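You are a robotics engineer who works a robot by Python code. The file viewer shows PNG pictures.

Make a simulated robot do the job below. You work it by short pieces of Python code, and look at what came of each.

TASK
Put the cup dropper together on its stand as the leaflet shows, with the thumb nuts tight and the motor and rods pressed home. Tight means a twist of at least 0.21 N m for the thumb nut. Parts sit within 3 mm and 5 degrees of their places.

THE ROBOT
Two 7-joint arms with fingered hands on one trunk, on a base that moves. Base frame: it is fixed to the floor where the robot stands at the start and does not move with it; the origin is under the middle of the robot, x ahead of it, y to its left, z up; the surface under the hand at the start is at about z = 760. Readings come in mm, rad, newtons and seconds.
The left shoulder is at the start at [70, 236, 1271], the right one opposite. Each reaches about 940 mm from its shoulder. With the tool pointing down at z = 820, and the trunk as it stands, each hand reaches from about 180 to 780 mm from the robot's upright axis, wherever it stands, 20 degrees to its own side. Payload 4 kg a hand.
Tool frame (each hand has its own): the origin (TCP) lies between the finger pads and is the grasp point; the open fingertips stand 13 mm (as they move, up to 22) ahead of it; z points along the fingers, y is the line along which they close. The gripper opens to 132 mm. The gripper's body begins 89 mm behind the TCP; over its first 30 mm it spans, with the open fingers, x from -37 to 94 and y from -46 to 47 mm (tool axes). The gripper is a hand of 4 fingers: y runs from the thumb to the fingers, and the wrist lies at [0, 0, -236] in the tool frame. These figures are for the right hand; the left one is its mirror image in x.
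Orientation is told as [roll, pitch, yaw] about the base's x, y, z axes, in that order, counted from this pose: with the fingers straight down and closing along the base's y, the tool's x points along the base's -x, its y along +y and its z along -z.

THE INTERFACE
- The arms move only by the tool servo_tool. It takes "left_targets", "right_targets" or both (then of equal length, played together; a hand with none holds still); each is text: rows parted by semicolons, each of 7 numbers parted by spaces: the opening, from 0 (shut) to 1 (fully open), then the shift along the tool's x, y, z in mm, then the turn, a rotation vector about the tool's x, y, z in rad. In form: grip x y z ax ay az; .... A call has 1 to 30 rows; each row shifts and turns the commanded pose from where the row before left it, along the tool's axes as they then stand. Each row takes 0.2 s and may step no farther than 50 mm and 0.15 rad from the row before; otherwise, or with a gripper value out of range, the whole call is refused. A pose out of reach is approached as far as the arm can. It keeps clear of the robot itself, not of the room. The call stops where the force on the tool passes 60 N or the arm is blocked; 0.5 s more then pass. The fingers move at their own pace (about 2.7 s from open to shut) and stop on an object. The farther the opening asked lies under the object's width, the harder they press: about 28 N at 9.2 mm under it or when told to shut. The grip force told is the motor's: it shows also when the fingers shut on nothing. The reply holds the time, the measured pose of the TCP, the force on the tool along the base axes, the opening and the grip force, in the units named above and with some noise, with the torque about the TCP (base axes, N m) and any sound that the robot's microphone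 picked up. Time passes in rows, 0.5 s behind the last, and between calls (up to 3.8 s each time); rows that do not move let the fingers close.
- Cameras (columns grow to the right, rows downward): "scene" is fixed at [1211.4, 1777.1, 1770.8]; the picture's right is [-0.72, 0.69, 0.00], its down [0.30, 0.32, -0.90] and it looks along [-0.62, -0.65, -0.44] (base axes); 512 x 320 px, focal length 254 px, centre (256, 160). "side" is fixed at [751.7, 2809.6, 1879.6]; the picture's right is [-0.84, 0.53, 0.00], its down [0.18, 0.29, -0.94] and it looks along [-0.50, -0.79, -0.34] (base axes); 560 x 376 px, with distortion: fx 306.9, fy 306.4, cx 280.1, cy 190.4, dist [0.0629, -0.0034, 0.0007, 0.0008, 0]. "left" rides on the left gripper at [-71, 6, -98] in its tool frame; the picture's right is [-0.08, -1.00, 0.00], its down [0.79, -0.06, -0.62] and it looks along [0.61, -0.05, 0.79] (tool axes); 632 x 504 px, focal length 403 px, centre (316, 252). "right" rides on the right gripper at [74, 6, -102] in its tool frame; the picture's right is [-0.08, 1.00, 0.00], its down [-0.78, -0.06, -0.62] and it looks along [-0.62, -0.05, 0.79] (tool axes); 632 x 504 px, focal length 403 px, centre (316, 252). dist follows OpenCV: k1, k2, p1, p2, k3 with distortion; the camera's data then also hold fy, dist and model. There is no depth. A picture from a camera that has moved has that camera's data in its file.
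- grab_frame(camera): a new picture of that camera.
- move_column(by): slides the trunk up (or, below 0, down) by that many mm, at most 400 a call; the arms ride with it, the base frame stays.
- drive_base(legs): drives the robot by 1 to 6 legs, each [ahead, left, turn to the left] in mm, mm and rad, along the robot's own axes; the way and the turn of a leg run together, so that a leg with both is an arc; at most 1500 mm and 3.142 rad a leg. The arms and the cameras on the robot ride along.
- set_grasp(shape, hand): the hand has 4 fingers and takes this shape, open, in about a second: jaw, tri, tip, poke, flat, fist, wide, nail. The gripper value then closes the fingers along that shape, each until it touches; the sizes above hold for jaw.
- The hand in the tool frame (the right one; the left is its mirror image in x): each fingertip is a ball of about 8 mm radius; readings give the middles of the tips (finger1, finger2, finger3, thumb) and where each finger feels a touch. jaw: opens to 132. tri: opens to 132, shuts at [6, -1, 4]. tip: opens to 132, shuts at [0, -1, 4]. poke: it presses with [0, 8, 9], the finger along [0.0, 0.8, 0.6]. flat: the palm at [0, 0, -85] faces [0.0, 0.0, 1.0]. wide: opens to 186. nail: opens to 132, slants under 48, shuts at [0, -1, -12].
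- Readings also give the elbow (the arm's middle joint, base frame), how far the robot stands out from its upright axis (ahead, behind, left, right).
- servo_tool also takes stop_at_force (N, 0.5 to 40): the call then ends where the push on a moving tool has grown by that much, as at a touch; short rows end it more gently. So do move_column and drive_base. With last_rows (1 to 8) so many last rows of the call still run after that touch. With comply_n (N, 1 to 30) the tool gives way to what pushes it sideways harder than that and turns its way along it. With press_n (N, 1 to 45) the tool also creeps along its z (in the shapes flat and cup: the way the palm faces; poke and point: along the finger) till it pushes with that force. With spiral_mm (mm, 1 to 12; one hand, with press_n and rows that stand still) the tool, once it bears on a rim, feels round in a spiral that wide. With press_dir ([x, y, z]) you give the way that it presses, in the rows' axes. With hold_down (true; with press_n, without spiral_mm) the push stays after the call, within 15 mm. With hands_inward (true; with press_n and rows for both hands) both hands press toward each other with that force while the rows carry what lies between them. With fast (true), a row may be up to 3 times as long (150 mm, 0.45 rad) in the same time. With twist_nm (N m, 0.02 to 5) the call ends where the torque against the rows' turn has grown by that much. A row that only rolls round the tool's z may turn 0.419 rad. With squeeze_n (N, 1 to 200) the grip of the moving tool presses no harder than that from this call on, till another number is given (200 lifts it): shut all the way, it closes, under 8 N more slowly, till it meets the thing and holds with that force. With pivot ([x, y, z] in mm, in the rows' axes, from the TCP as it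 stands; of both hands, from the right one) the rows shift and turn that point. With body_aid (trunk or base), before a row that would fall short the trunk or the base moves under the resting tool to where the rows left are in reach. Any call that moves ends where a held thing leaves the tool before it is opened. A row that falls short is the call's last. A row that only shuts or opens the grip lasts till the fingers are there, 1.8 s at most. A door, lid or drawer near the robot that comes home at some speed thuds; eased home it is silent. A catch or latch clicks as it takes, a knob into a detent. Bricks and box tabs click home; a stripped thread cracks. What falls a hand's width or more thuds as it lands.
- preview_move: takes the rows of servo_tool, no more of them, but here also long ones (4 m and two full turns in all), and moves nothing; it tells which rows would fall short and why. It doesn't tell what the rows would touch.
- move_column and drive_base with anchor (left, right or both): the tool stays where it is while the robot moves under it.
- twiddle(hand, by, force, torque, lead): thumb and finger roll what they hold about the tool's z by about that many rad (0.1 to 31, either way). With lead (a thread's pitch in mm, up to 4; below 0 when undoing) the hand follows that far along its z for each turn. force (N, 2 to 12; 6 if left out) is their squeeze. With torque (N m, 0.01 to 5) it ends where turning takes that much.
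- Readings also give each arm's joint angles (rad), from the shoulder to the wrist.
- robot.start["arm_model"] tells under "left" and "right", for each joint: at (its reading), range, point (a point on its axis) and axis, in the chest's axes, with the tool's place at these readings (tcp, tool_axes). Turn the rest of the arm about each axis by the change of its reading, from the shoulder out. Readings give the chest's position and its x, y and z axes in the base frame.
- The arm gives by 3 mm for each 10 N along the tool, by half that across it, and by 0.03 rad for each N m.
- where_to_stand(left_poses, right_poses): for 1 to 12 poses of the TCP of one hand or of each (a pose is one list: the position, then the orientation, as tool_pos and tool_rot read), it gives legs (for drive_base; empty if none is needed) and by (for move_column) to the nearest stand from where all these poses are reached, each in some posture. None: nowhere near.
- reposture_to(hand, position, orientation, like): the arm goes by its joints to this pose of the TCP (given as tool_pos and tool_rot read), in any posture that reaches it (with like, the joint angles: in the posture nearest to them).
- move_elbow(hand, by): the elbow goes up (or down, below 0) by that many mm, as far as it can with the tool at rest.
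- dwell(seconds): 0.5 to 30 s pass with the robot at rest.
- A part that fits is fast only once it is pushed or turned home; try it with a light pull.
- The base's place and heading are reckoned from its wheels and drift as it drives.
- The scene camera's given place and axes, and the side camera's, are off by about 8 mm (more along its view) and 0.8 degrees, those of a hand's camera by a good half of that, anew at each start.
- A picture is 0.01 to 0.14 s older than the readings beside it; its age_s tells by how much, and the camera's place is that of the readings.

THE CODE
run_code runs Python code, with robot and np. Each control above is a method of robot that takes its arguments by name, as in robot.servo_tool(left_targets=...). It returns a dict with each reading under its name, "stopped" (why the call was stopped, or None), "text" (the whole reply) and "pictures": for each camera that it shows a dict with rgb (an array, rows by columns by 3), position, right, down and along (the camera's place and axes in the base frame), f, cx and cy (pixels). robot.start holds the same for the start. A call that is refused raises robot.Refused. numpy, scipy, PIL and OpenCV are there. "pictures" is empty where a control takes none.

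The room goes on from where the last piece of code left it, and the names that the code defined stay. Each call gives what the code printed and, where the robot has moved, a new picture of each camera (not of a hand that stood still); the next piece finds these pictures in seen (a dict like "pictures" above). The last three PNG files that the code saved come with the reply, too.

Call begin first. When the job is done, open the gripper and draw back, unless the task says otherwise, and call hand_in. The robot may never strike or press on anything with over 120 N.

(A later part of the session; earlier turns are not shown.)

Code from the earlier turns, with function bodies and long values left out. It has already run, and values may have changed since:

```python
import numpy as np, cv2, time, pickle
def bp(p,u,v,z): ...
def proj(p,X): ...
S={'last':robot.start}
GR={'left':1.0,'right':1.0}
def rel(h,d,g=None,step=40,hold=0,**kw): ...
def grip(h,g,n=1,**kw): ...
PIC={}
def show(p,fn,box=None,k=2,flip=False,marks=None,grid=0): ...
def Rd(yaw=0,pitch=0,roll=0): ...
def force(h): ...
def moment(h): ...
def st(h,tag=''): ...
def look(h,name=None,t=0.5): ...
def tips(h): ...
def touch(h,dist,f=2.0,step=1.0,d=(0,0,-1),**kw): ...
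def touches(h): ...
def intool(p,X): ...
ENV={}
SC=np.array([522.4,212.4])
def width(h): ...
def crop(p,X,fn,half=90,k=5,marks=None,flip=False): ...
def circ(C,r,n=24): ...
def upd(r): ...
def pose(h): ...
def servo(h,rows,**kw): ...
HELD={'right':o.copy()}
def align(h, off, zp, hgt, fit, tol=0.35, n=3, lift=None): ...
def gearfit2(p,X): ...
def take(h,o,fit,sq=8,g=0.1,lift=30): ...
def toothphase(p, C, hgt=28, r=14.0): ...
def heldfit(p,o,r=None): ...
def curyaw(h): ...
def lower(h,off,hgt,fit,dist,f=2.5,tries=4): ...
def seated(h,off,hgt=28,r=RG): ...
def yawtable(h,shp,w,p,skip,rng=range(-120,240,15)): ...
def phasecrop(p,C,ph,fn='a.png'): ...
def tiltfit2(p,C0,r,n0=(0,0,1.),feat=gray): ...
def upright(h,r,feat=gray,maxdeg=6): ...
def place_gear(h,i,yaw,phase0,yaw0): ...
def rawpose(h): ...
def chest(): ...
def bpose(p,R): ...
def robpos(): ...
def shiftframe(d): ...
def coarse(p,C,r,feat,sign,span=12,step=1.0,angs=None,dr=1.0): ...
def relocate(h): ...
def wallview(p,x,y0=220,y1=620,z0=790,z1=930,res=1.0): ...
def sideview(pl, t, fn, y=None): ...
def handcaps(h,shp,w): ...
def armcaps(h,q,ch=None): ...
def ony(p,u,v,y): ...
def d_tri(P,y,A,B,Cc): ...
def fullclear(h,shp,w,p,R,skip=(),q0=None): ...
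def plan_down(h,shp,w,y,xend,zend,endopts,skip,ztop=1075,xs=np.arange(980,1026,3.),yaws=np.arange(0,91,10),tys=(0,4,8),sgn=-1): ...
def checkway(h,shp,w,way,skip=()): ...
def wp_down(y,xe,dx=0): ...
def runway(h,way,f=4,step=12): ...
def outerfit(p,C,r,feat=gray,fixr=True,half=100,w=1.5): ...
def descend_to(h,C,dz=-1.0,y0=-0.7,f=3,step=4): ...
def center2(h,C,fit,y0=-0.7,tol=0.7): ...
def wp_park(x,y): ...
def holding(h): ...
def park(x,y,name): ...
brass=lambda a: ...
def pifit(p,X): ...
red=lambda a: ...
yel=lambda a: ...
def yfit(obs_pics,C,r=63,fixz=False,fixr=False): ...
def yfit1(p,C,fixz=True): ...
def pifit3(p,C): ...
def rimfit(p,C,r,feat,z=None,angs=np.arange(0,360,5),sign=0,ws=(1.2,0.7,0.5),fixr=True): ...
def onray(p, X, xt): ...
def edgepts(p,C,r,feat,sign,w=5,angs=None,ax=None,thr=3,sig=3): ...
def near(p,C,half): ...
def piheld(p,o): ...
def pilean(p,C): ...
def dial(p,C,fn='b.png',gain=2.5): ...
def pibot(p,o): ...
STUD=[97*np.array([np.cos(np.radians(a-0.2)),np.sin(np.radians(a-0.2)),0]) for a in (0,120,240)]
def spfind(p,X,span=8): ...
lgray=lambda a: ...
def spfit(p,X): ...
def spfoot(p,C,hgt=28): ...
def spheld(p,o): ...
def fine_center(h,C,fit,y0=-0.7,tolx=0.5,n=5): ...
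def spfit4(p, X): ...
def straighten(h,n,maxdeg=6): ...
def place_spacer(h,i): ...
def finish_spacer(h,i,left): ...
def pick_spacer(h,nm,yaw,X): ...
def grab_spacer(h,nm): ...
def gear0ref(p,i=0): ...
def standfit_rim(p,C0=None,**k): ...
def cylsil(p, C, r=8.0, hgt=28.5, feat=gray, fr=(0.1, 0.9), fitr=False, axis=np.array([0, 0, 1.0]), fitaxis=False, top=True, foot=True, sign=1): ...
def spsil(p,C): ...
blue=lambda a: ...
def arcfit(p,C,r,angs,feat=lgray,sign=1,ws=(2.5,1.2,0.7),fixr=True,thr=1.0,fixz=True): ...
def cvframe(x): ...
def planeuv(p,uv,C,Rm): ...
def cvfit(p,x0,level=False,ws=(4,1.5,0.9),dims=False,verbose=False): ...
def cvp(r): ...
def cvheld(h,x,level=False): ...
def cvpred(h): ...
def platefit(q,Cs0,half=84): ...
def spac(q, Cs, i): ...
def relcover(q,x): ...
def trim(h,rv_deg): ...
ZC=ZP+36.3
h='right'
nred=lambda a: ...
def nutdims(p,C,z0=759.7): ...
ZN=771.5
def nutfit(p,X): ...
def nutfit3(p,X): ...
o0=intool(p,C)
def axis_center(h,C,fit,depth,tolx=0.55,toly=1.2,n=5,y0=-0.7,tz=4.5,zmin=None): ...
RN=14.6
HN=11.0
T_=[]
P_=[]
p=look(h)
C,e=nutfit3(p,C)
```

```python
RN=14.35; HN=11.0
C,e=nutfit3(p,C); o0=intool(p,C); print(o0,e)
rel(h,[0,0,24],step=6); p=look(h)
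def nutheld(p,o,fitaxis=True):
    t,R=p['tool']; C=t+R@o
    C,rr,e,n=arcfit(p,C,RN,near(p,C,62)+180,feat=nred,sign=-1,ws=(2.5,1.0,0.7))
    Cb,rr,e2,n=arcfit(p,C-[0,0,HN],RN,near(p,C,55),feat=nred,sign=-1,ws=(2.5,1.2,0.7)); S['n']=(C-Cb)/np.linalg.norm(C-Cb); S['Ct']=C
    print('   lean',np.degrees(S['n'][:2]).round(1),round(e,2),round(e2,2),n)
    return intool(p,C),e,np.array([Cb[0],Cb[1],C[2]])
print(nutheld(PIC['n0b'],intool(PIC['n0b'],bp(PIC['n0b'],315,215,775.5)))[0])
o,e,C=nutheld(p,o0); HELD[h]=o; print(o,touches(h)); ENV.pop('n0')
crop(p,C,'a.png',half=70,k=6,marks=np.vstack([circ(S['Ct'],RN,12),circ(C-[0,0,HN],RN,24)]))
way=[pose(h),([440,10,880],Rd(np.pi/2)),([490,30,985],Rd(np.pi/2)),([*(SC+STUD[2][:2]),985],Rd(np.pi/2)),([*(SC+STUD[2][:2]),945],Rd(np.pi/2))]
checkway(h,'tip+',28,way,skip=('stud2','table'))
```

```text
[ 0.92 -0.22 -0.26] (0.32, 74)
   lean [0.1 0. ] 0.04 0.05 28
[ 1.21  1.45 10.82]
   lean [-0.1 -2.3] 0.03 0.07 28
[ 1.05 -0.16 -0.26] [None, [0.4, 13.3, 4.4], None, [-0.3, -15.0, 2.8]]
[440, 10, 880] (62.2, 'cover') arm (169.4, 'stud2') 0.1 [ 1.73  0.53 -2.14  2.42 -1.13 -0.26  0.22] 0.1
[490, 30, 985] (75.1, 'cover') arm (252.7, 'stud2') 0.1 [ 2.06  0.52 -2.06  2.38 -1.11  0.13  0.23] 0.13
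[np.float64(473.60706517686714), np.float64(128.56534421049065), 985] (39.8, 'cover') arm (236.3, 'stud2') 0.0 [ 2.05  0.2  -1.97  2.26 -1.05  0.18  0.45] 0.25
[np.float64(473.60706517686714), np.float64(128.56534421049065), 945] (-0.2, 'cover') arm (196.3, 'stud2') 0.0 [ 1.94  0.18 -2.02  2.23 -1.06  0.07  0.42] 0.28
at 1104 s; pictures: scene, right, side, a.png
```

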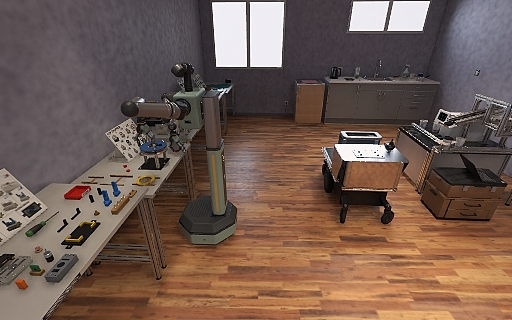

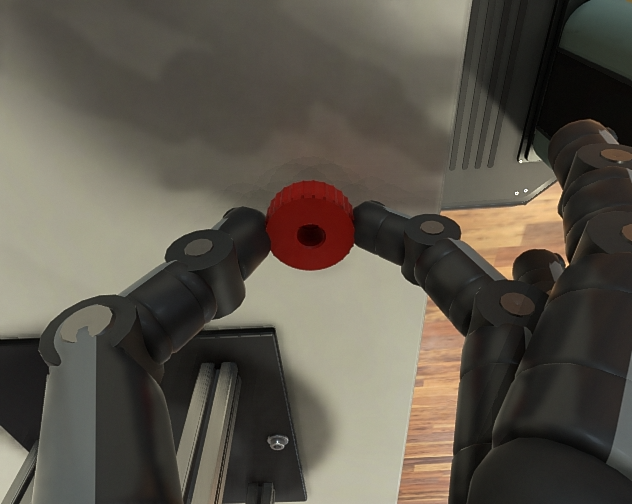

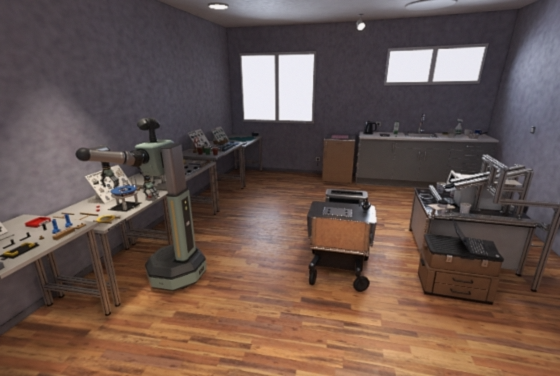

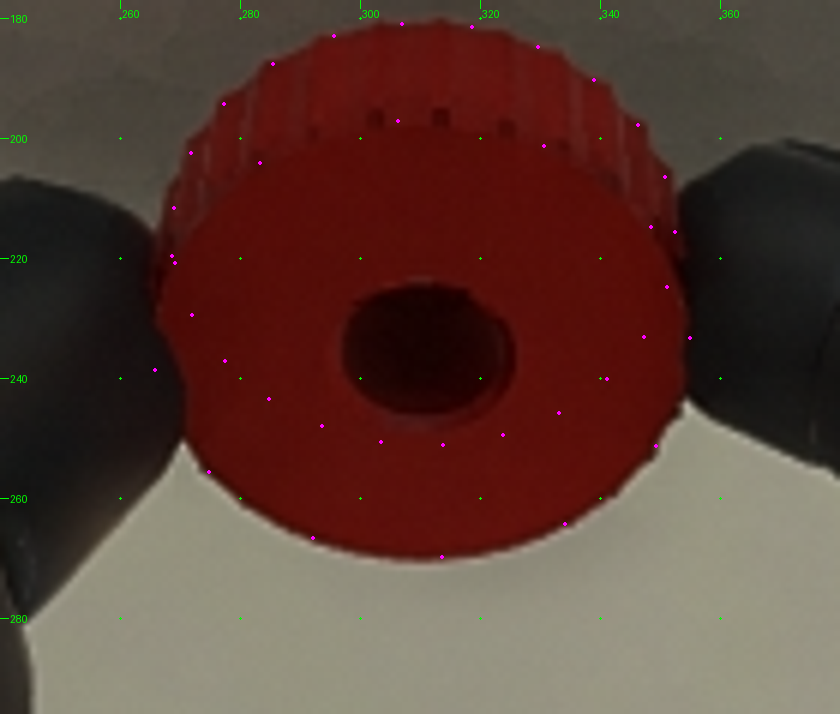

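```python
runway(h,way[1:4],f=None,step=15)
p=look(h); o,e,C=nutheld(p,HELD[h]); print(o,touches(h))
XC=np.r_[SC,ZC,0,0,-0.005]
rr=cvfit(p,XC,level=True,ws=(5,2.5,1.5,0.9),verbose=True); print(cvp(rr))
X=rr[0][:3]+STUD[2]
show(p,'a.png',k=2,marks=proj(p,circ(X+[0,0,16.7],3,8)))
crop(p,X+[0,0,10],'b.png',half=45,k=9,marks=np.vstack([circ(X,4.65,8),circ(X+[0,0,16.7],3,8)]))
```

```text
r t 1108.5 p [474.7 129.7 983.2] rpy(deg) [ 0.   0.1 90. ] F [0.4 0.4 0.2] M [-0.02 -0.01  0.  ] w 26.2 ff 6.0 stop None
   lean [0.9 1. ] 0.07 0.1 28
[ 0.98 -0.31 -0.26] [None, [1.2, 13.3, 5.0], None, [-1.1, -14.7, 3.2]]
    O [0 0 0] 84 107.62
    O [ 0.  0. -8.] 42 107.72
    I [0 0 0] 19 46.09
    I [ 0.  0. -8.] 41 46.37
    h [-37.5  37.5   0. ] 30 3.29
    h [ 37.5 -37.5   0. ] 30 3.3
C [522.62 211.8  930.78] tilt [-0. -0.] ang -0.27  (0.14, 'OOIIhh', 246)
at 1109 s; pictures: scene, right, side, a.png, b.png
```

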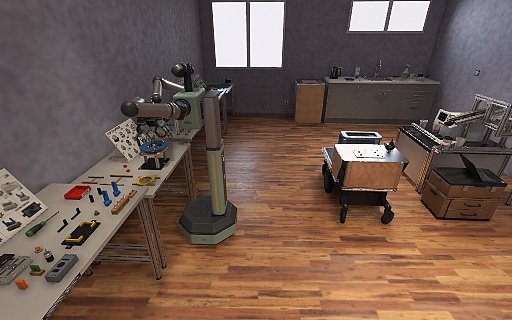

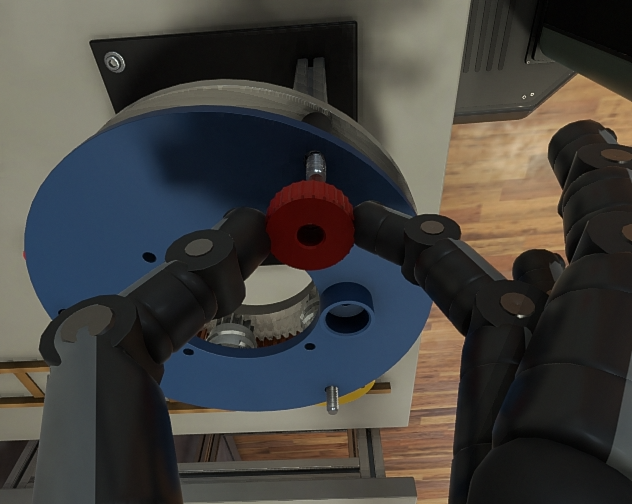

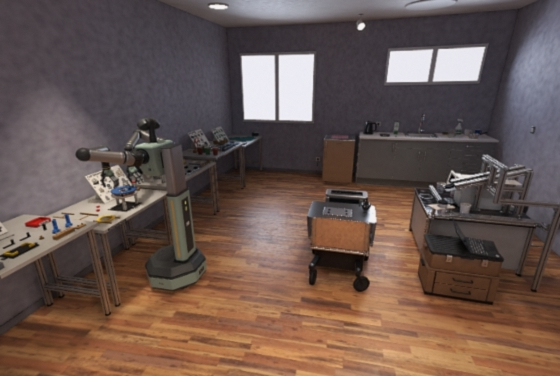

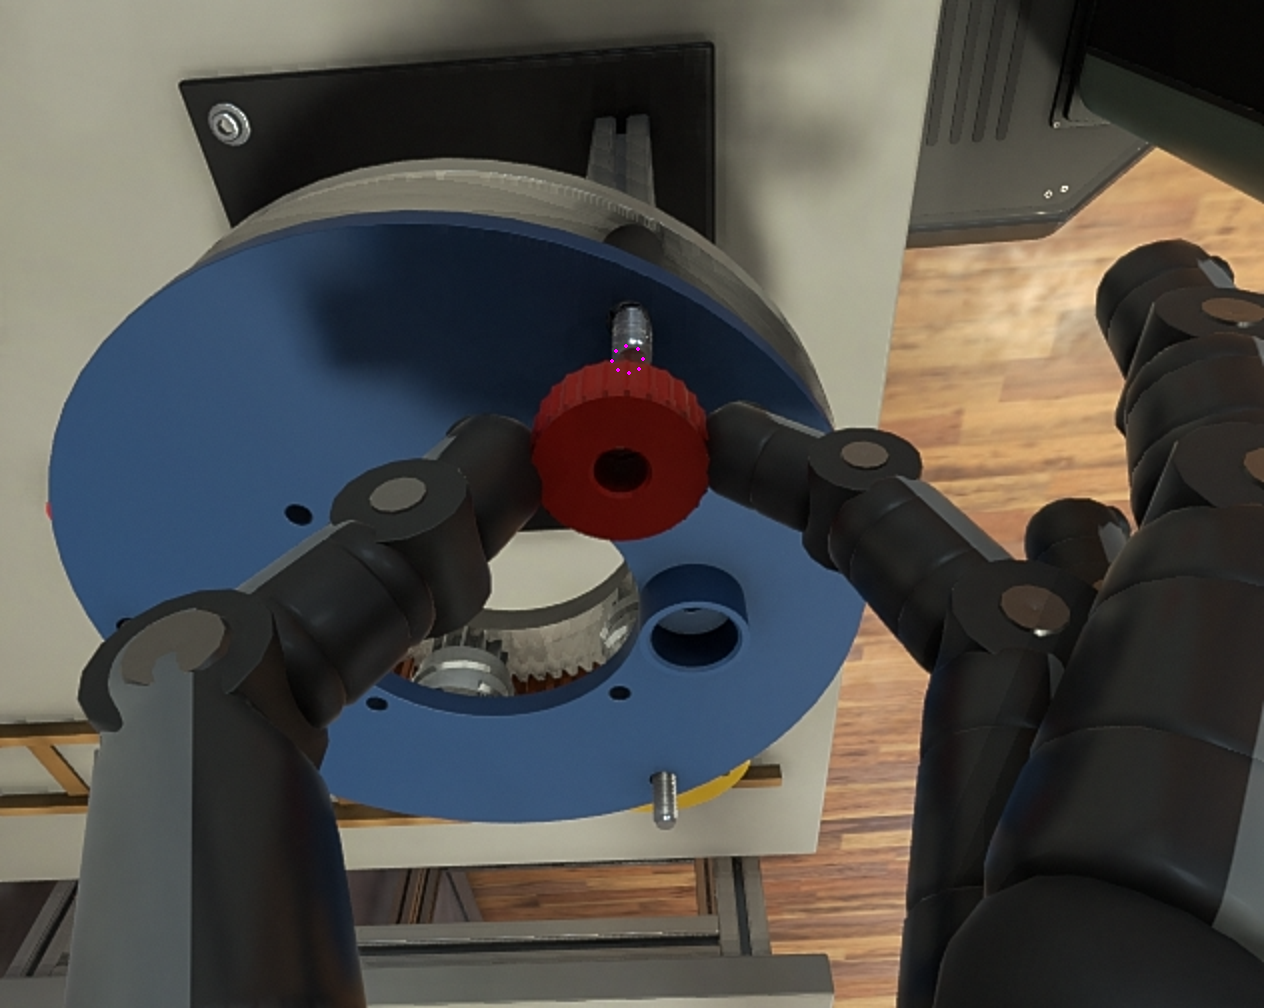

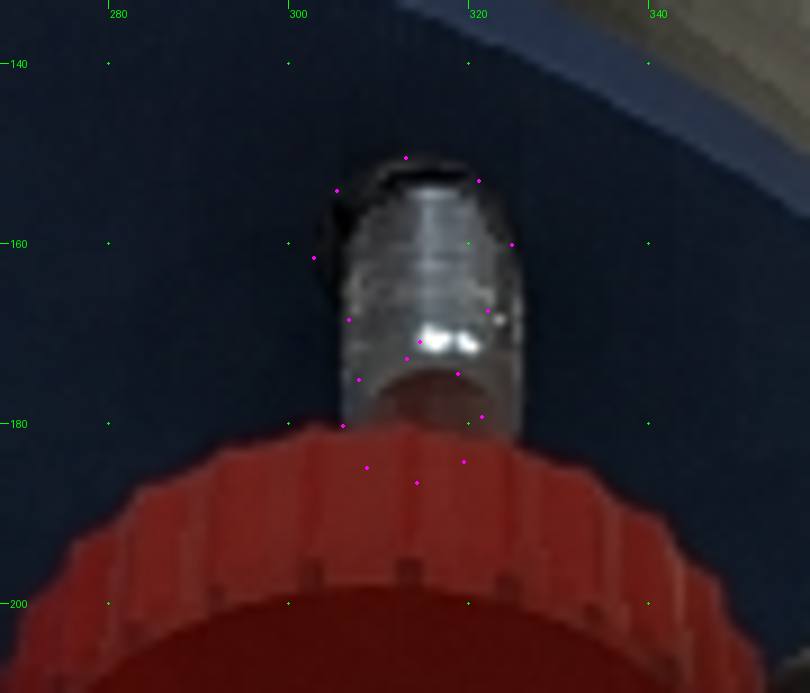

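```python
SO={2:STUD[2]+[-0.9,0.3,0]}
def coverfit(p,C0=None,**k):
    rr=cvfit(p,XC,level=True,ws=(5,2.5,1.5,0.9)); return rr[0][:3],rr[1],rr[3]
standfit=coverfit
def nuttop(p,o):
    o,e,C=nutheld(p,o); return o,e,S['Ct']
HELD[h]=np.array([0.6,-0.3,-0.8])
p,Cs,d,gap=align(h,SO[2],16.7,HN,nuttop,n=1,tol=0.6)
rel(h,[0,0,-(gap-3.5)],step=5)
p,Cs,d,gap=align(h,SO[2],16.7,HN,nuttop,tol=0.45,n=4)
r=touch(h,gap+8,f=2.0,step=0.8); st(h)
p=look(h); Cs,e,m=coverfit(p); o,e,C=nuttop(p,HELD[h]); print(Cs,o,'nut bottom over cover',C[2]-HN-Cs[2],'d',(Cs+SO[2]-C)[:2],touches(h))
crop(p,C,'a.png',half=100,k=5)
```

```text
lean [ 0.9 -0.1] 0.06 0.11 28
  stand [522.7  211.95 930.79] 0.16 268 held [ 1.45 -0.27 -0.8 ] 0.06 d [-2.09 -0.24] gap 25.2
   lean [1.3 0.1] 0.05 0.07 28
  stand [522.69 211.66 931.03] 0.16 248 held [ 1.46 -0.31 -0.8 ] 0.05 d [ 0.28 -0.04] gap 25.1
   lean [0.4 1.2] 0.07 0.06 28
  stand [521.99 212.85 930.33] 0.16 269 held [ 1.37 -0.16 -0.8 ] 0.07 d [-0.13  1.21] gap 4.2
   lean [0.4 1.1] 0.08 0.07 27
  stand [522.12 211.77 930.42] 0.19 241 held [ 1.37 -0.18 -0.8 ] 0.08 d [-0.13 -0.78] gap 4.5
   lean [0.5 1.1] 0.08 0.09 27
  stand [521.96 210.98 930.42] 0.2 240 held [ 1.37 -0.18 -0.8 ] 0.08 d [-0.15 -0.79] gap 4.5
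   lean [0.4 1.2] 0.06 0.06 28
  stand [522.33 211.78 931.09] 0.19 271 held [ 1.37 -0.17 -0.8 ] 0.06 d [0.65 0.46] gap 4.0
   lean [0.6 1.1] 0.05 0.08 28
  stand [522.98 212.21 931.08] 0.18 271 held [ 1.39 -0.18 -0.8 ] 0.05 d [0.64 0.45] gap 4.0
  STOP: stopped in row 14 (right hand): the force on the tool changed by as mu
 r t 1119.6 p [473.7 129.2 951.4] rpy(deg) [-0.   0.2 90.2] F [-0.3  0.4 -1.7] M [-0.01  0.01  0.  ] w 25.9 ff 6.2 stop stopped in row 14 (right hand): the force on the tool changed by as much as was asked; the commanded pose now lies on the row's line, as far along as the tool got
   lean [0.8 1.2] 0.06 0.07 28
[523.57 212.08 929.97] [ 1.41 -0.27 -0.8 ] nut bottom over cover 11.189088481345607 d [-0.09  0.76] [None, [0.5, 12.2, 4.6], None, [-0.6, -15.1, 3.6]]
at 1120 s; pictures: scene, right, side, a.png
```

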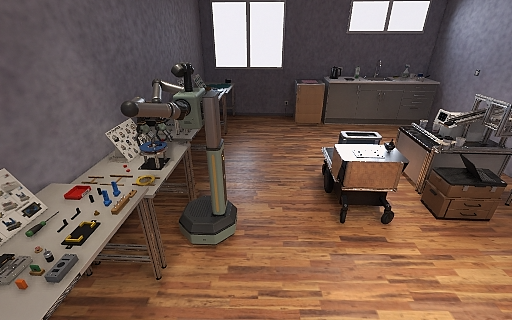

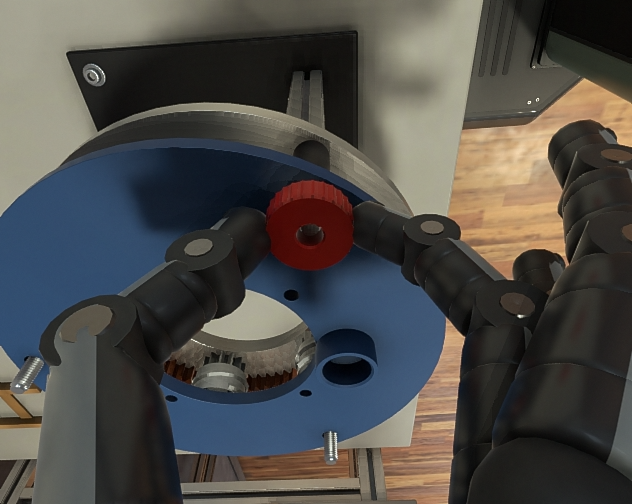

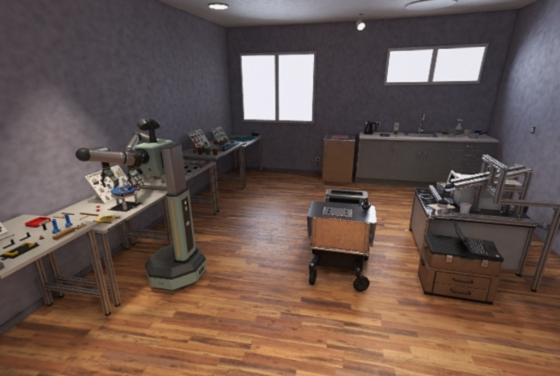

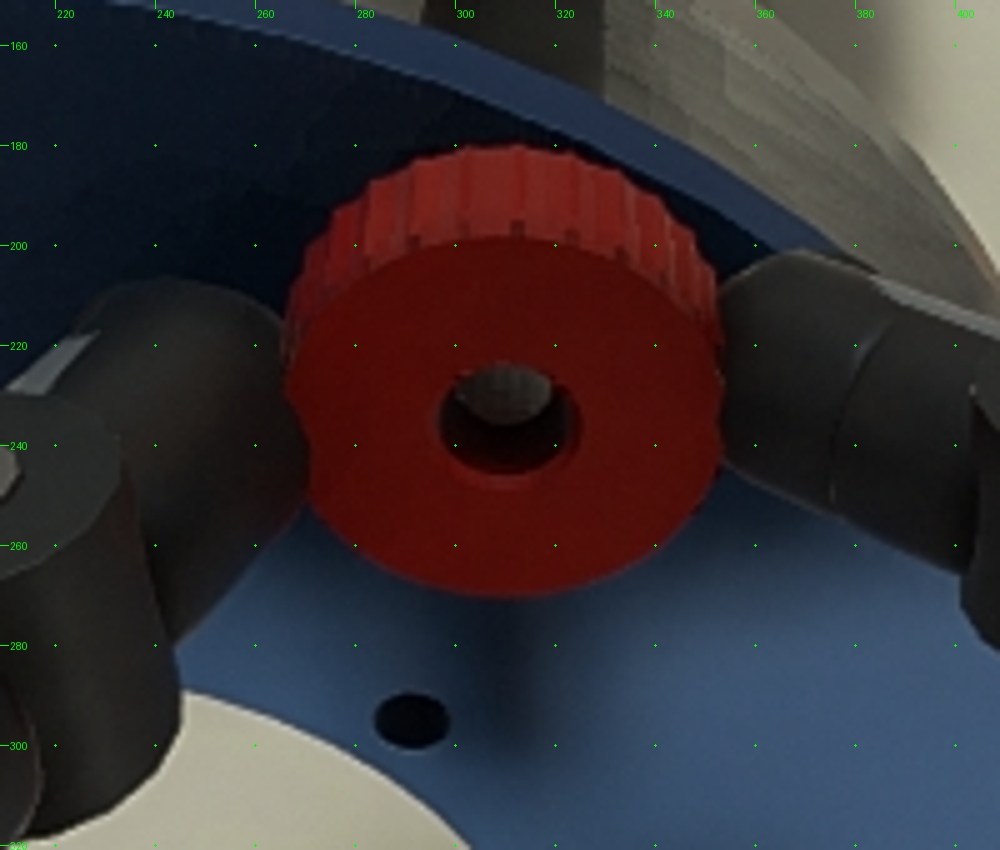

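```python
def nutstate(h,i,fn='a.png'):
    p=look(h); Cs,e,m=coverfit(p); X=Cs+SO[i]; t,R=p['tool']
    C,sc=coarse(p,t+R@HELD[h],RN,nred,-1,span=5,step=0.5,angs=near(p,X,62)+180)
    C,rr,e,n=arcfit(p,C,RN,near(p,C,62)+180,feat=nred,sign=-1,ws=(1.5,1.0,0.7))
    Cb,rr,e2,n=arcfit(p,C-[0,0,HN],RN,near(p,C,55),feat=nred,sign=-1,ws=(2.5,1.2,0.7)); C=np.array([*(C[:2]+Cb[:2])/2,C[2]])
    v=C-p['position']; s=((X-p['position'])[:2]@v[:2])/(v[:2]@v[:2]); T=p['position']+v*s
    print('  nut top over cover %.2f'%(T[2]-Cs[2]),'lat',(T-X)[:2].round(2),'in tool',intool(p,T),'TCP over cover %.1f'%(t[2]-Cs[2]),'F',force(h),'w',width(h))
    if fn: crop(p,T,fn,half=100,k=5)
    return p,T,Cs
p,T,Cs=nutstate(h,2,'b.png')
r=upd(robot.twiddle(hand=h,by=6.28,force=6,torque=0.1,lead=1.25)); print(r['text']); print(r['stopped'])
p,T,Cs=nutstate(h,2)
```

```text
nut top over cover 20.94 lat [ 0.06 -0.01] in tool [ 0.68 -0.25  0.38] TCP over cover 21.3 F [ 0.13  0.71 -1.4 ] w 25.9
t: 1147.5
left_tool_pos: [622.3, -71.6, 1031.2]
left_tool_rot: [0.005, 0.0, 0.941]
left_wrist_force: [-0.1, 1.0, -0.9]
left_mean force: [-0.04, 0.08, 0.1]
left_moment: [0.0, -0.03, 0.01]
left_gripper_width: 76.2
left_finger_force: 0.0
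left_shape: jaw
left_fingertips: [[-22.3, 46.4, 5.4], [-0.7, 45.8, 4.9], [22.9, 46.5, 4.9], [0.2, -48.5, 3.0]]
left_joint angles: [2.058, 1.023, -1.864, 2.499, -1.449, 0.251, 0.054]
left_elbow: [749.1, 182.7, 1371.2]
right_tool_pos: [420.5, -253.6, 952.9]
right_tool_rot: [0.004, -0.005, -0.177]
right_wrist_force: [0.9, -0.5, 0.1]
right_mean force: [-0.23, -0.08, 0.1]
right_moment: [0.0, -0.01, -0.01]
right_gripper_width: 36.8
right_finger_force: 0.2
right_shape: tip
right_fingertips: [[23.7, 103.6, -13.5], [-0.1, 25.2, 4.7], [-23.2, 102.2, -12.2], [0.6, -27.7, 4.0]]
right_joint angles: [1.705, 0.258, -1.747, 2.229, -1.374, 0.01, 1.339]
right_elbow: [275.4, -494.2, 1322.1]
trunk travel left (down, up): [-761.0, 179.0]
robot x, y, heading: [205.1, 6.8, -0.802]
stands out: [485.0, 288.0, 590.0, 366.0]
chest position: [203.9, 4.8, 1281.5]
chest axes: [[0.6963, -0.7177, -0.003], [0.7177, 0.6963, -0.001], [0.0029, -0.0015, 1.0]]
fingers rolled: 2.496
strokes: 4
stopped: the twist at the wrist rose to the torque asked for
the twist at the wrist rose to the torque asked for
  nut top over cover 19.47 lat [ 0.25 -0.41] in tool [-0.68  0.76  2.25] TCP over cover 21.7 F [ 0.13  0.43 -0.3 ] w 36.8
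at 1148 s; pictures: scene, right, side, b.png, a.png
```

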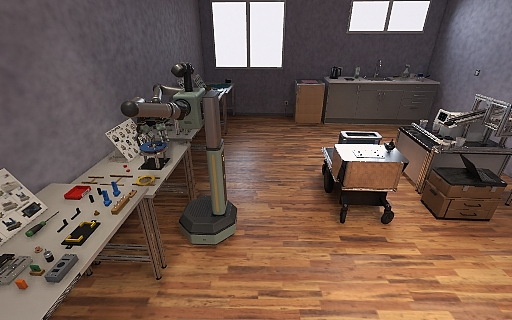

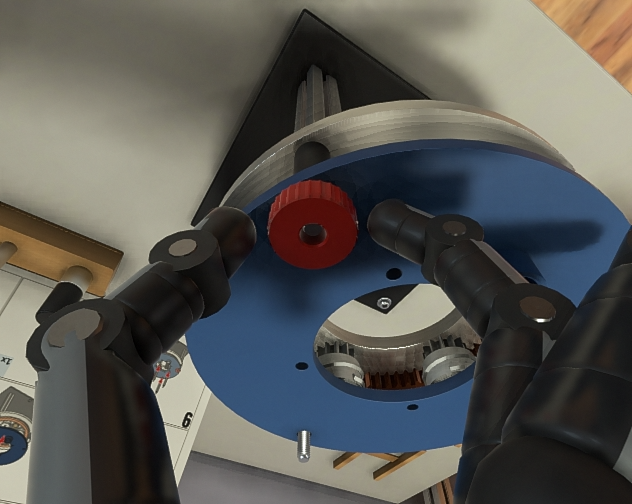

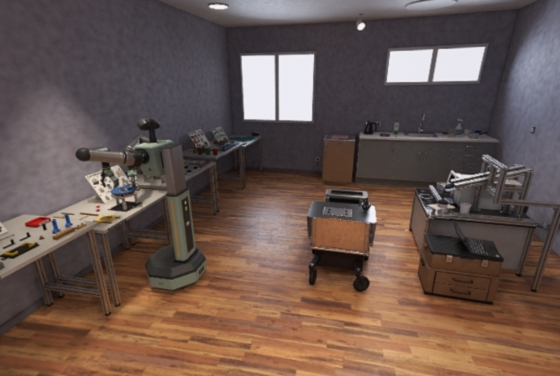

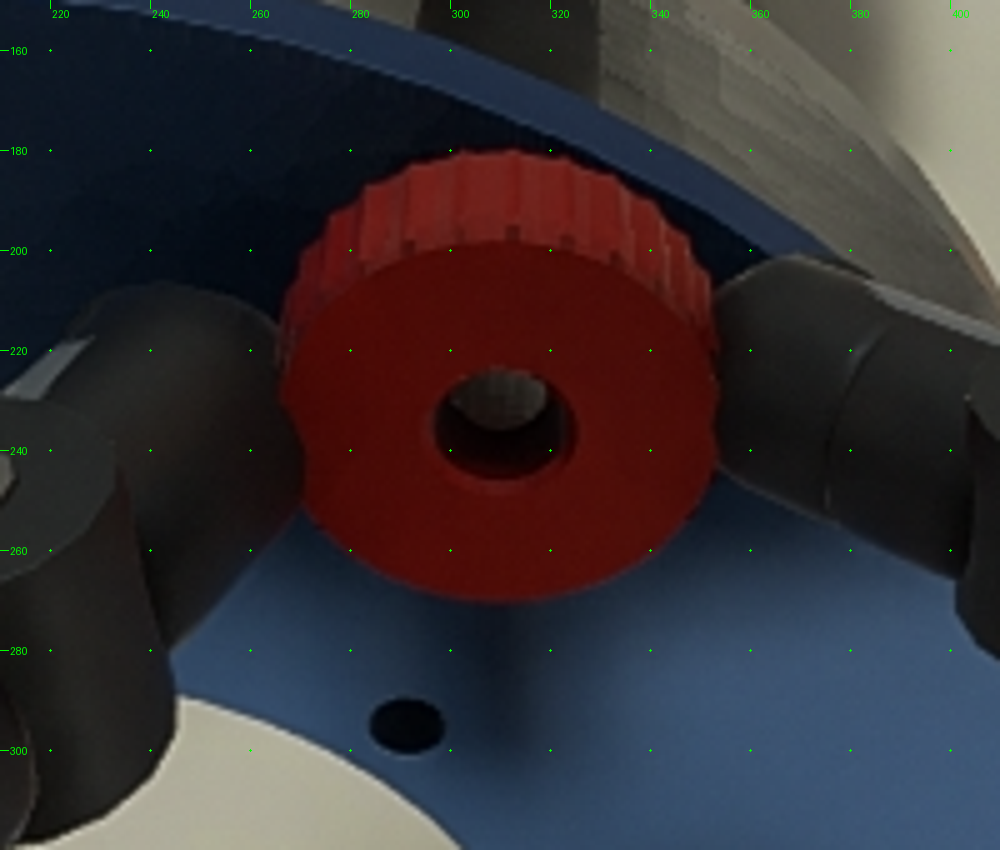

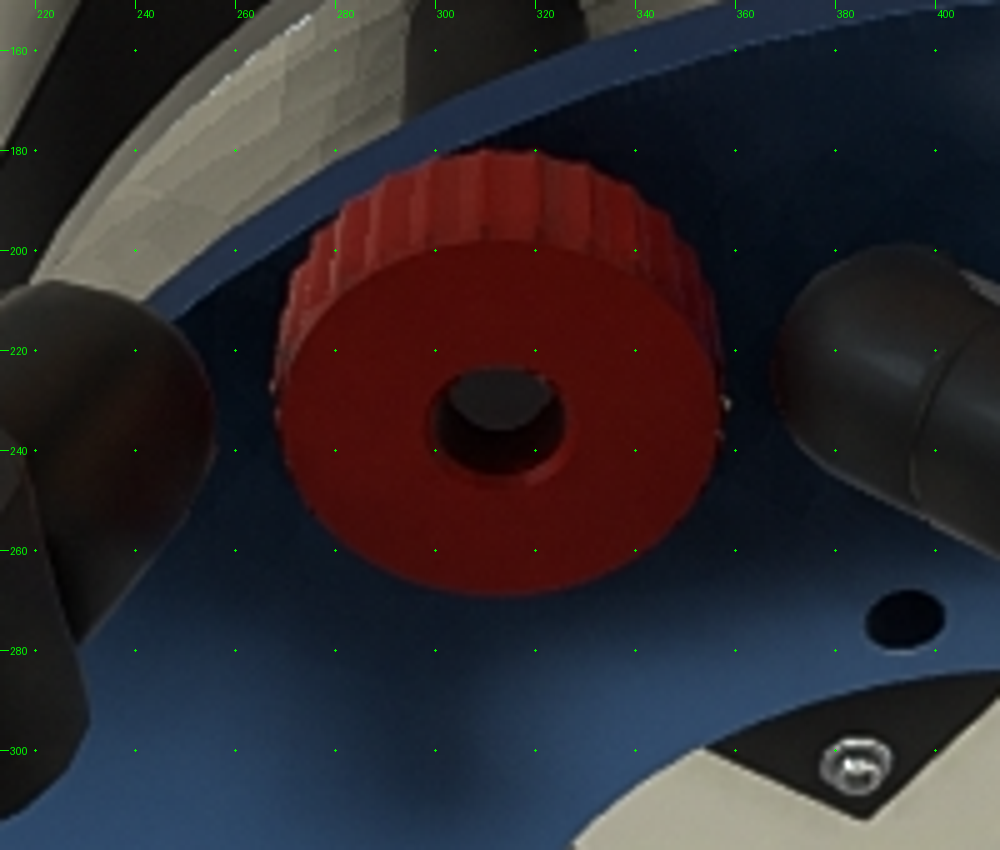

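```python
PITCH=1.25
def roll(h,deg,step=0.3,dz=0.0,pivot=(0,-0.7,4.5),hold=0,**kw):
    # deg>0: clockwise from above
    a=np.radians(deg); n=int(np.ceil(abs(a)/step)); rows=[[GR[h],0,0,dz/n,0,0,a/n]]*n+[[GR[h],0,0,0,0,0,0]]*hold
    rs=None
    for k in range(0,len(rows),30):
        rs=servo(h,rows[k:k+30],pivot=list(map(float,pivot)),**kw)
        if rs['stopped']: break
    return rs
def yawof(h,mid): return (curyaw(h)-mid+180)%360-180+mid
def recentre(h,i,tol=0.7,depth=4.5):
    p,T,Cs=nutstate(h,i,None); t,R=p['tool']; HELD[h]=intool(p,T)
    d=T-(t+R@np.array([0,-0.7,4.5])); d[2]=max(T[2]-depth+4.5,Cs[2]+13.6)-t[2]
    if np.hypot(*d[:2])>tol or abs(d[2])>0.8: rel(h,d*0.85,step=1.5,stop_at_force=3); HELD[h]=HELD[h]-R.T@d*0.85
    return T[2]-Cs[2]
def stroke(h,hi,lo,sq=8,tw=0.1,step=0.14):
    mid=(hi+lo)/2
    roll(h,yawof(h,mid)-hi,step=0.35)
    grip(h,0.1,1,squeeze_n=sq); grip(h,0.1,2); F1=force(h)
    a=yawof(h,mid)-lo; r=roll(h,a,step=step,dz=PITCH*a/360,twist_nm=tw); M=moment(h);F=force(h); done=a-(yawof(h,mid)-lo)
    print(' stroke %.0f deg'%done,'F grip',F1,'F',F,'M',M,'w %.1f'%width(h),'STOP' if r['stopped'] else '')
    grip(h,37/132,1); grip(h,37/132,2)
    return r['stopped'],done
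roll(h,-54); recentre(h,2)
print(stroke(h,225,72)); z1=recentre(h,2)
print(stroke(h,225,72)); p,T,Cs=nutstate(h,2)
```

```text
nut top over cover 18.99 lat [ 0.19 -0.02] in tool [-2.15 -0.52  2.58] TCP over cover 21.6 F [-0.91 -0.37 -0.6 ] w 25.0
  STOP: stopped in row 2 (right hand): the force on the tool changed by as muc
 stroke 153 deg F grip [ 0.43 -0.27 -0.5 ] F [-0.31  1.13 -0.2 ] M [ 0.02 -0.03  0.02] w 23.3 
(None, np.float64(152.6932524023644))
  nut top over cover 18.74 lat [ 0.37 -0.16] in tool [-1.33  0.01  2.82] TCP over cover 21.6 F [-0.01  0.42 -0.6 ] w 37.2
 stroke 153 deg F grip [-0.5   0.06  0.1 ] F [-1.07 -2.85  0.3 ] M [0.   0.   0.03] w 25.1 
(None, np.float64(152.6932524023644))
  nut top over cover 18.30 lat [ 0.53 -0.23] in tool [ 0.4  -0.36  1.26] TCP over cover 19.6 F [0.14 0.29 0.3 ] w 36.2
at 1173 s; pictures: scene, right, side, a.png
```

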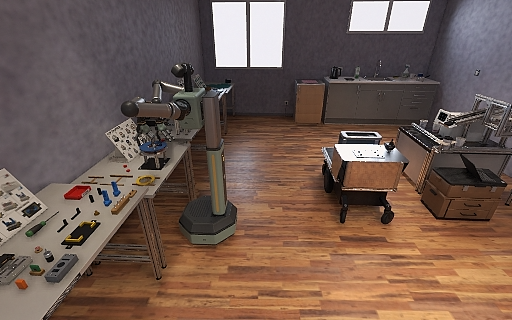

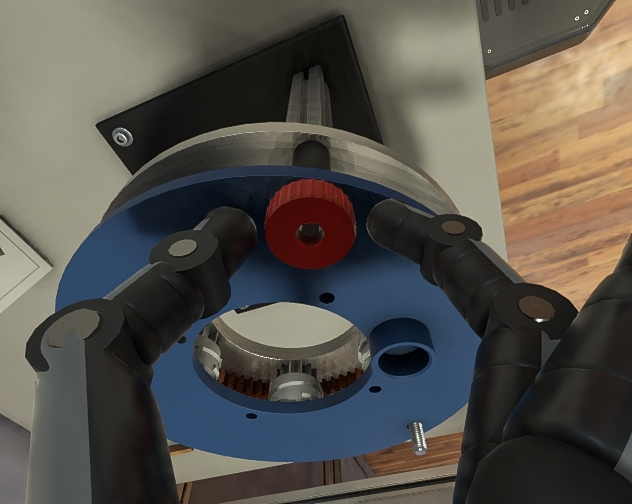

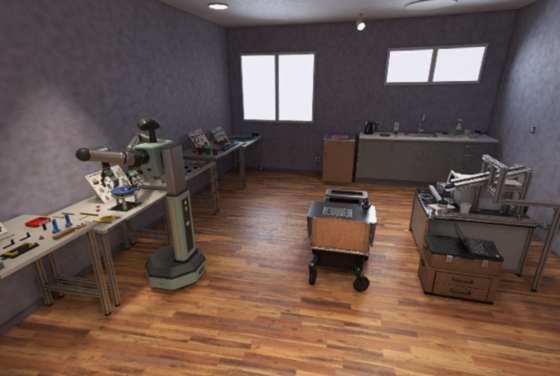

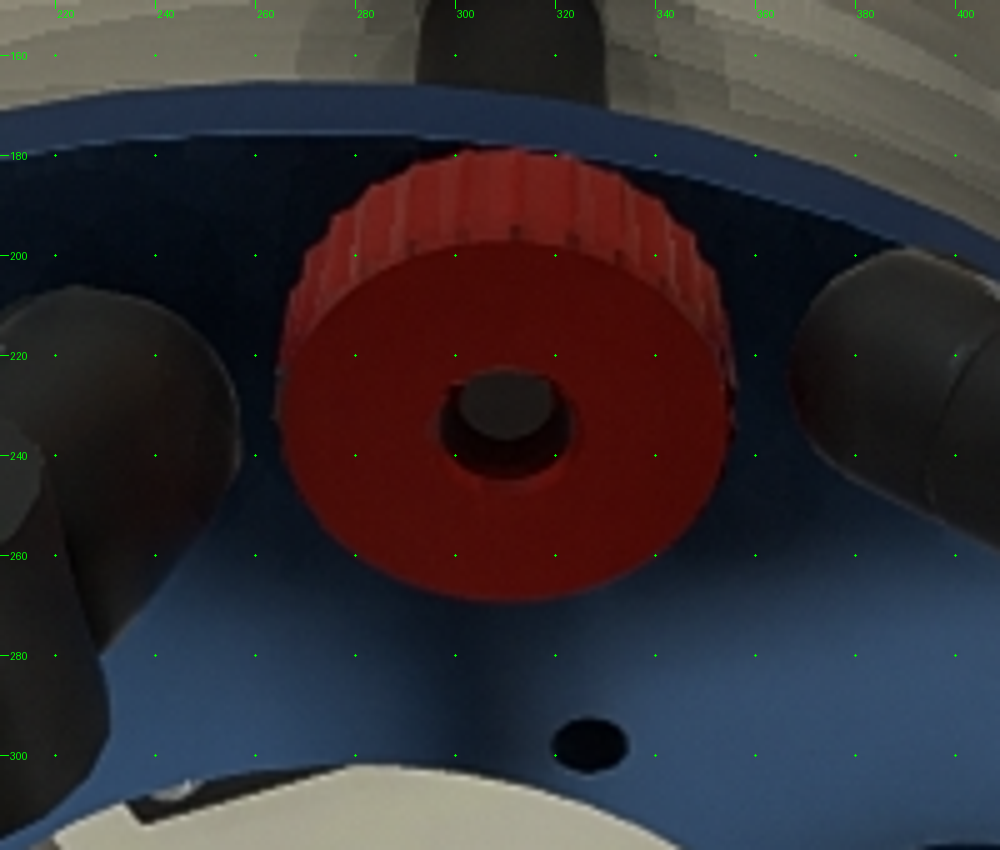

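```python
tot=0
for k in range(9):
    z=recentre(h,2); s_,dn=stroke(h,225,72); tot+=dn
    if s_: break
p,T,Cs=nutstate(h,2); print(tot)
```

```text
nut top over cover 18.33 lat [ 0.51 -0.22] in tool [ 0.43 -0.36  1.23] TCP over cover 19.6 F [-0.07 -0.21  0.3 ] w 36.2
 stroke 153 deg F grip [-0.7  -0.16  0.1 ] F [ 2.23 -1.72  0.  ] M [ 0.   -0.01  0.02] w 22.7 
  nut top over cover 17.75 lat [ 0.17 -0.08] in tool [-0.79 -0.9   0.49] TCP over cover 18.2 F [ 0.14 -0.14  0.5 ] w 35.6
 stroke 153 deg F grip [-1.06  0.19 -0.1 ] F [ 0.51 -0.48 -0.3 ] M [-0.03 -0.02  0.07] w 20.5 
  nut top over cover 17.25 lat [ 0.61 -0.26] in tool [-0.92  0.24  0.09] TCP over cover 17.3 F [0.48 0.79 0.5 ] w 38.6
 stroke 153 deg F grip [0.42 0.29 0.2 ] F [ 0.63 -2.96  0.5 ] M [ 0.01 -0.02  0.01] w 24.5 
  nut top over cover 17.10 lat [ 0.54 -0.24] in tool [ 0.69 -0.89  1.09] TCP over cover 18.2 F [-0.05 -0.92  0.2 ] w 36.7
 stroke 153 deg F grip [ 1.21 -0.19 -1.1 ] F [ 0.63 -3.1  -0.1 ] M [-0.01 -0.01  0.06] w 23.1 
  nut top over cover 16.49 lat [ 0.5  -0.23] in tool [ 0.2  -1.24  1.  ] TCP over cover 17.5 F [ 0.08 -0.63 -0.8 ] w 36.1
 stroke 153 deg F grip [-0.43  0.13  0.2 ] F [ 2.1  -2.29  0.4 ] M [ 0.   -0.03  0.07] w 21.4 
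  nut top over cover 15.95 lat [ 0.71 -0.32] in tool [ 0.18 -1.48 -0.18] TCP over cover 15.8 F [-0.28 -0.15  0.6 ] w 37.2
 stroke 153 deg F grip [-1.01  0.83 -0.7 ] F [-3.19 -3.18  0.1 ] M [-0.    0.04  0.04] w 23.4 
  nut top over cover 15.52 lat [ 0.45 -0.19] in tool [-0.91  0.03  0.68] TCP over cover 16.2 F [ 0.01 -0.57 -0.2 ] w 35.6
  STOP: stopped in row 20 (right hand): the torque grew by the amount asked; t
 stroke 153 deg F grip [-0.27 -0.71 -0.4 ] F [ 0.51 -3.95 -0.3 ] M [-0.01 -0.03  0.11] w 22.1 STOP
  nut top over cover 15.06 lat [ 0.3  -0.13] in tool [ 0.47 -1.41  0.13] TCP over cover 15.2 F [-0.07 -0.07  0.  ] w 37.1
1070.7435275404828
at 1257 s; pictures: scene, right, side, a.png
```

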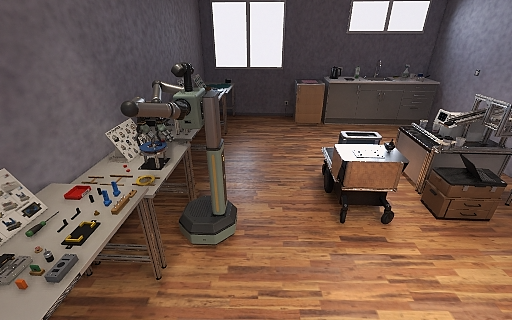

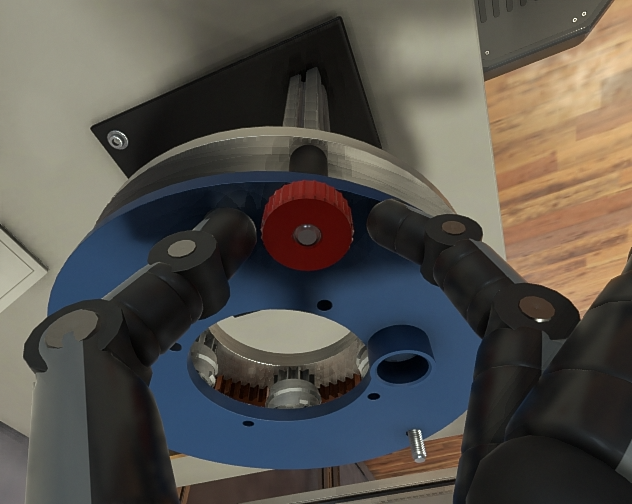

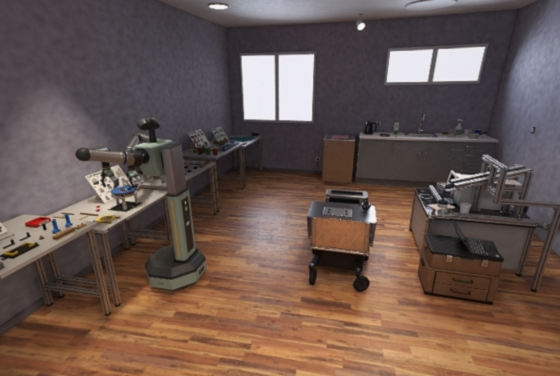

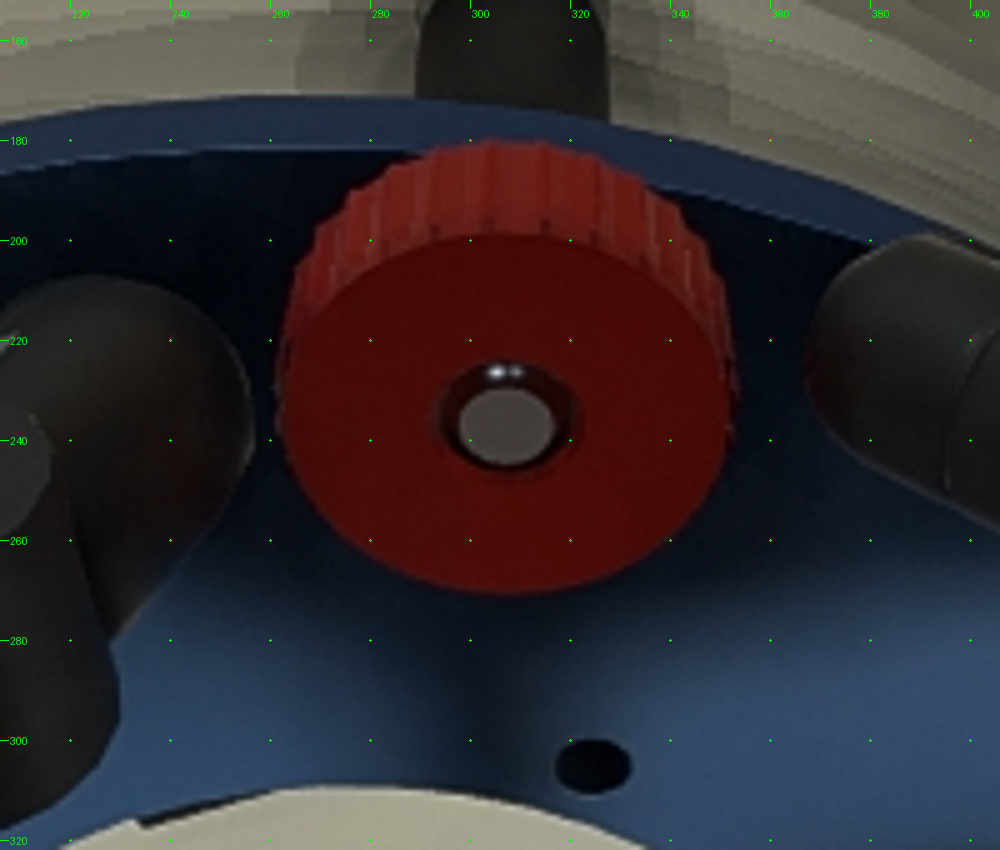

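```python
def meanM(h,s=1.0,n=3):
    Ms=[];Fs=[]
    for i in range(n): upd(robot.dwell(seconds=0.5)); Ms.append(moment(h)); Fs.append(force(h))
    return np.mean(Ms,0),np.mean(Fs,0)
roll(h,yawof(h,150)-150,step=0.35); z=recentre(h,2); z=recentre(h,2)
M0,F0=meanM(h); print('free',M0,F0)
grip(h,0.05,1,squeeze_n=16); grip(h,0.05,2); print(meanM(h),touches(h),width(h),S['last'][h+'_finger_force'])
for k in range(8):
    r=roll(h,6,step=0.035,twist_nm=0.12); M,F=meanM(h,n=2); print(round(curyaw(h),1),M-M0,F,r['stopped'])
    if M[2]-M0[2]>0.15: break
p,T,Cs=nutstate(h,2)
```

```text
nut top over cover 14.99 lat [-0.48 -0.65] in tool [ 0.24 -1.29  0.64] TCP over cover 15.6 F [-0.06 -0.35  0.6 ] w 37.2
  nut top over cover 14.88 lat [-0.48 -0.64] in tool [ 0.11 -1.25  0.77] TCP over cover 15.6 F [ 0.43 -0.13 -0.4 ] w 37.2
free [0.   0.   0.01] [ 0.05 -0.23  1.  ]
(array([-0.01,  0.01, -0.01]), array([-0.74,  2.7 ,  0.23])) [None, [1.4, 13.9, 4.4], None, [0.4, -14.9, 2.9]] 25.4 15.6
144.4 [-0.02 -0.03  0.08] [-0.73  1.19  0.  ] None
138.4 [-0.02  0.01  0.13] [-0.11  0.25 -1.25] None
132.2 [0.01 0.   0.13] [-0.27  1.09  0.15] None
126.2 [-0.03  0.01  0.13] [-0.37  0.7  -0.05] None
120.1 [-0.02 -0.01  0.2 ] [ 3.09  1.12 -0.1 ] None
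  nut top over cover 14.60 lat [-0.24 -0.11] in tool [-0.57 -0.79  0.21] TCP over cover 14.8 F [2.67 0.76 0.5 ] w 25.1
at 1275 s; pictures: scene, right, side, a.png
```

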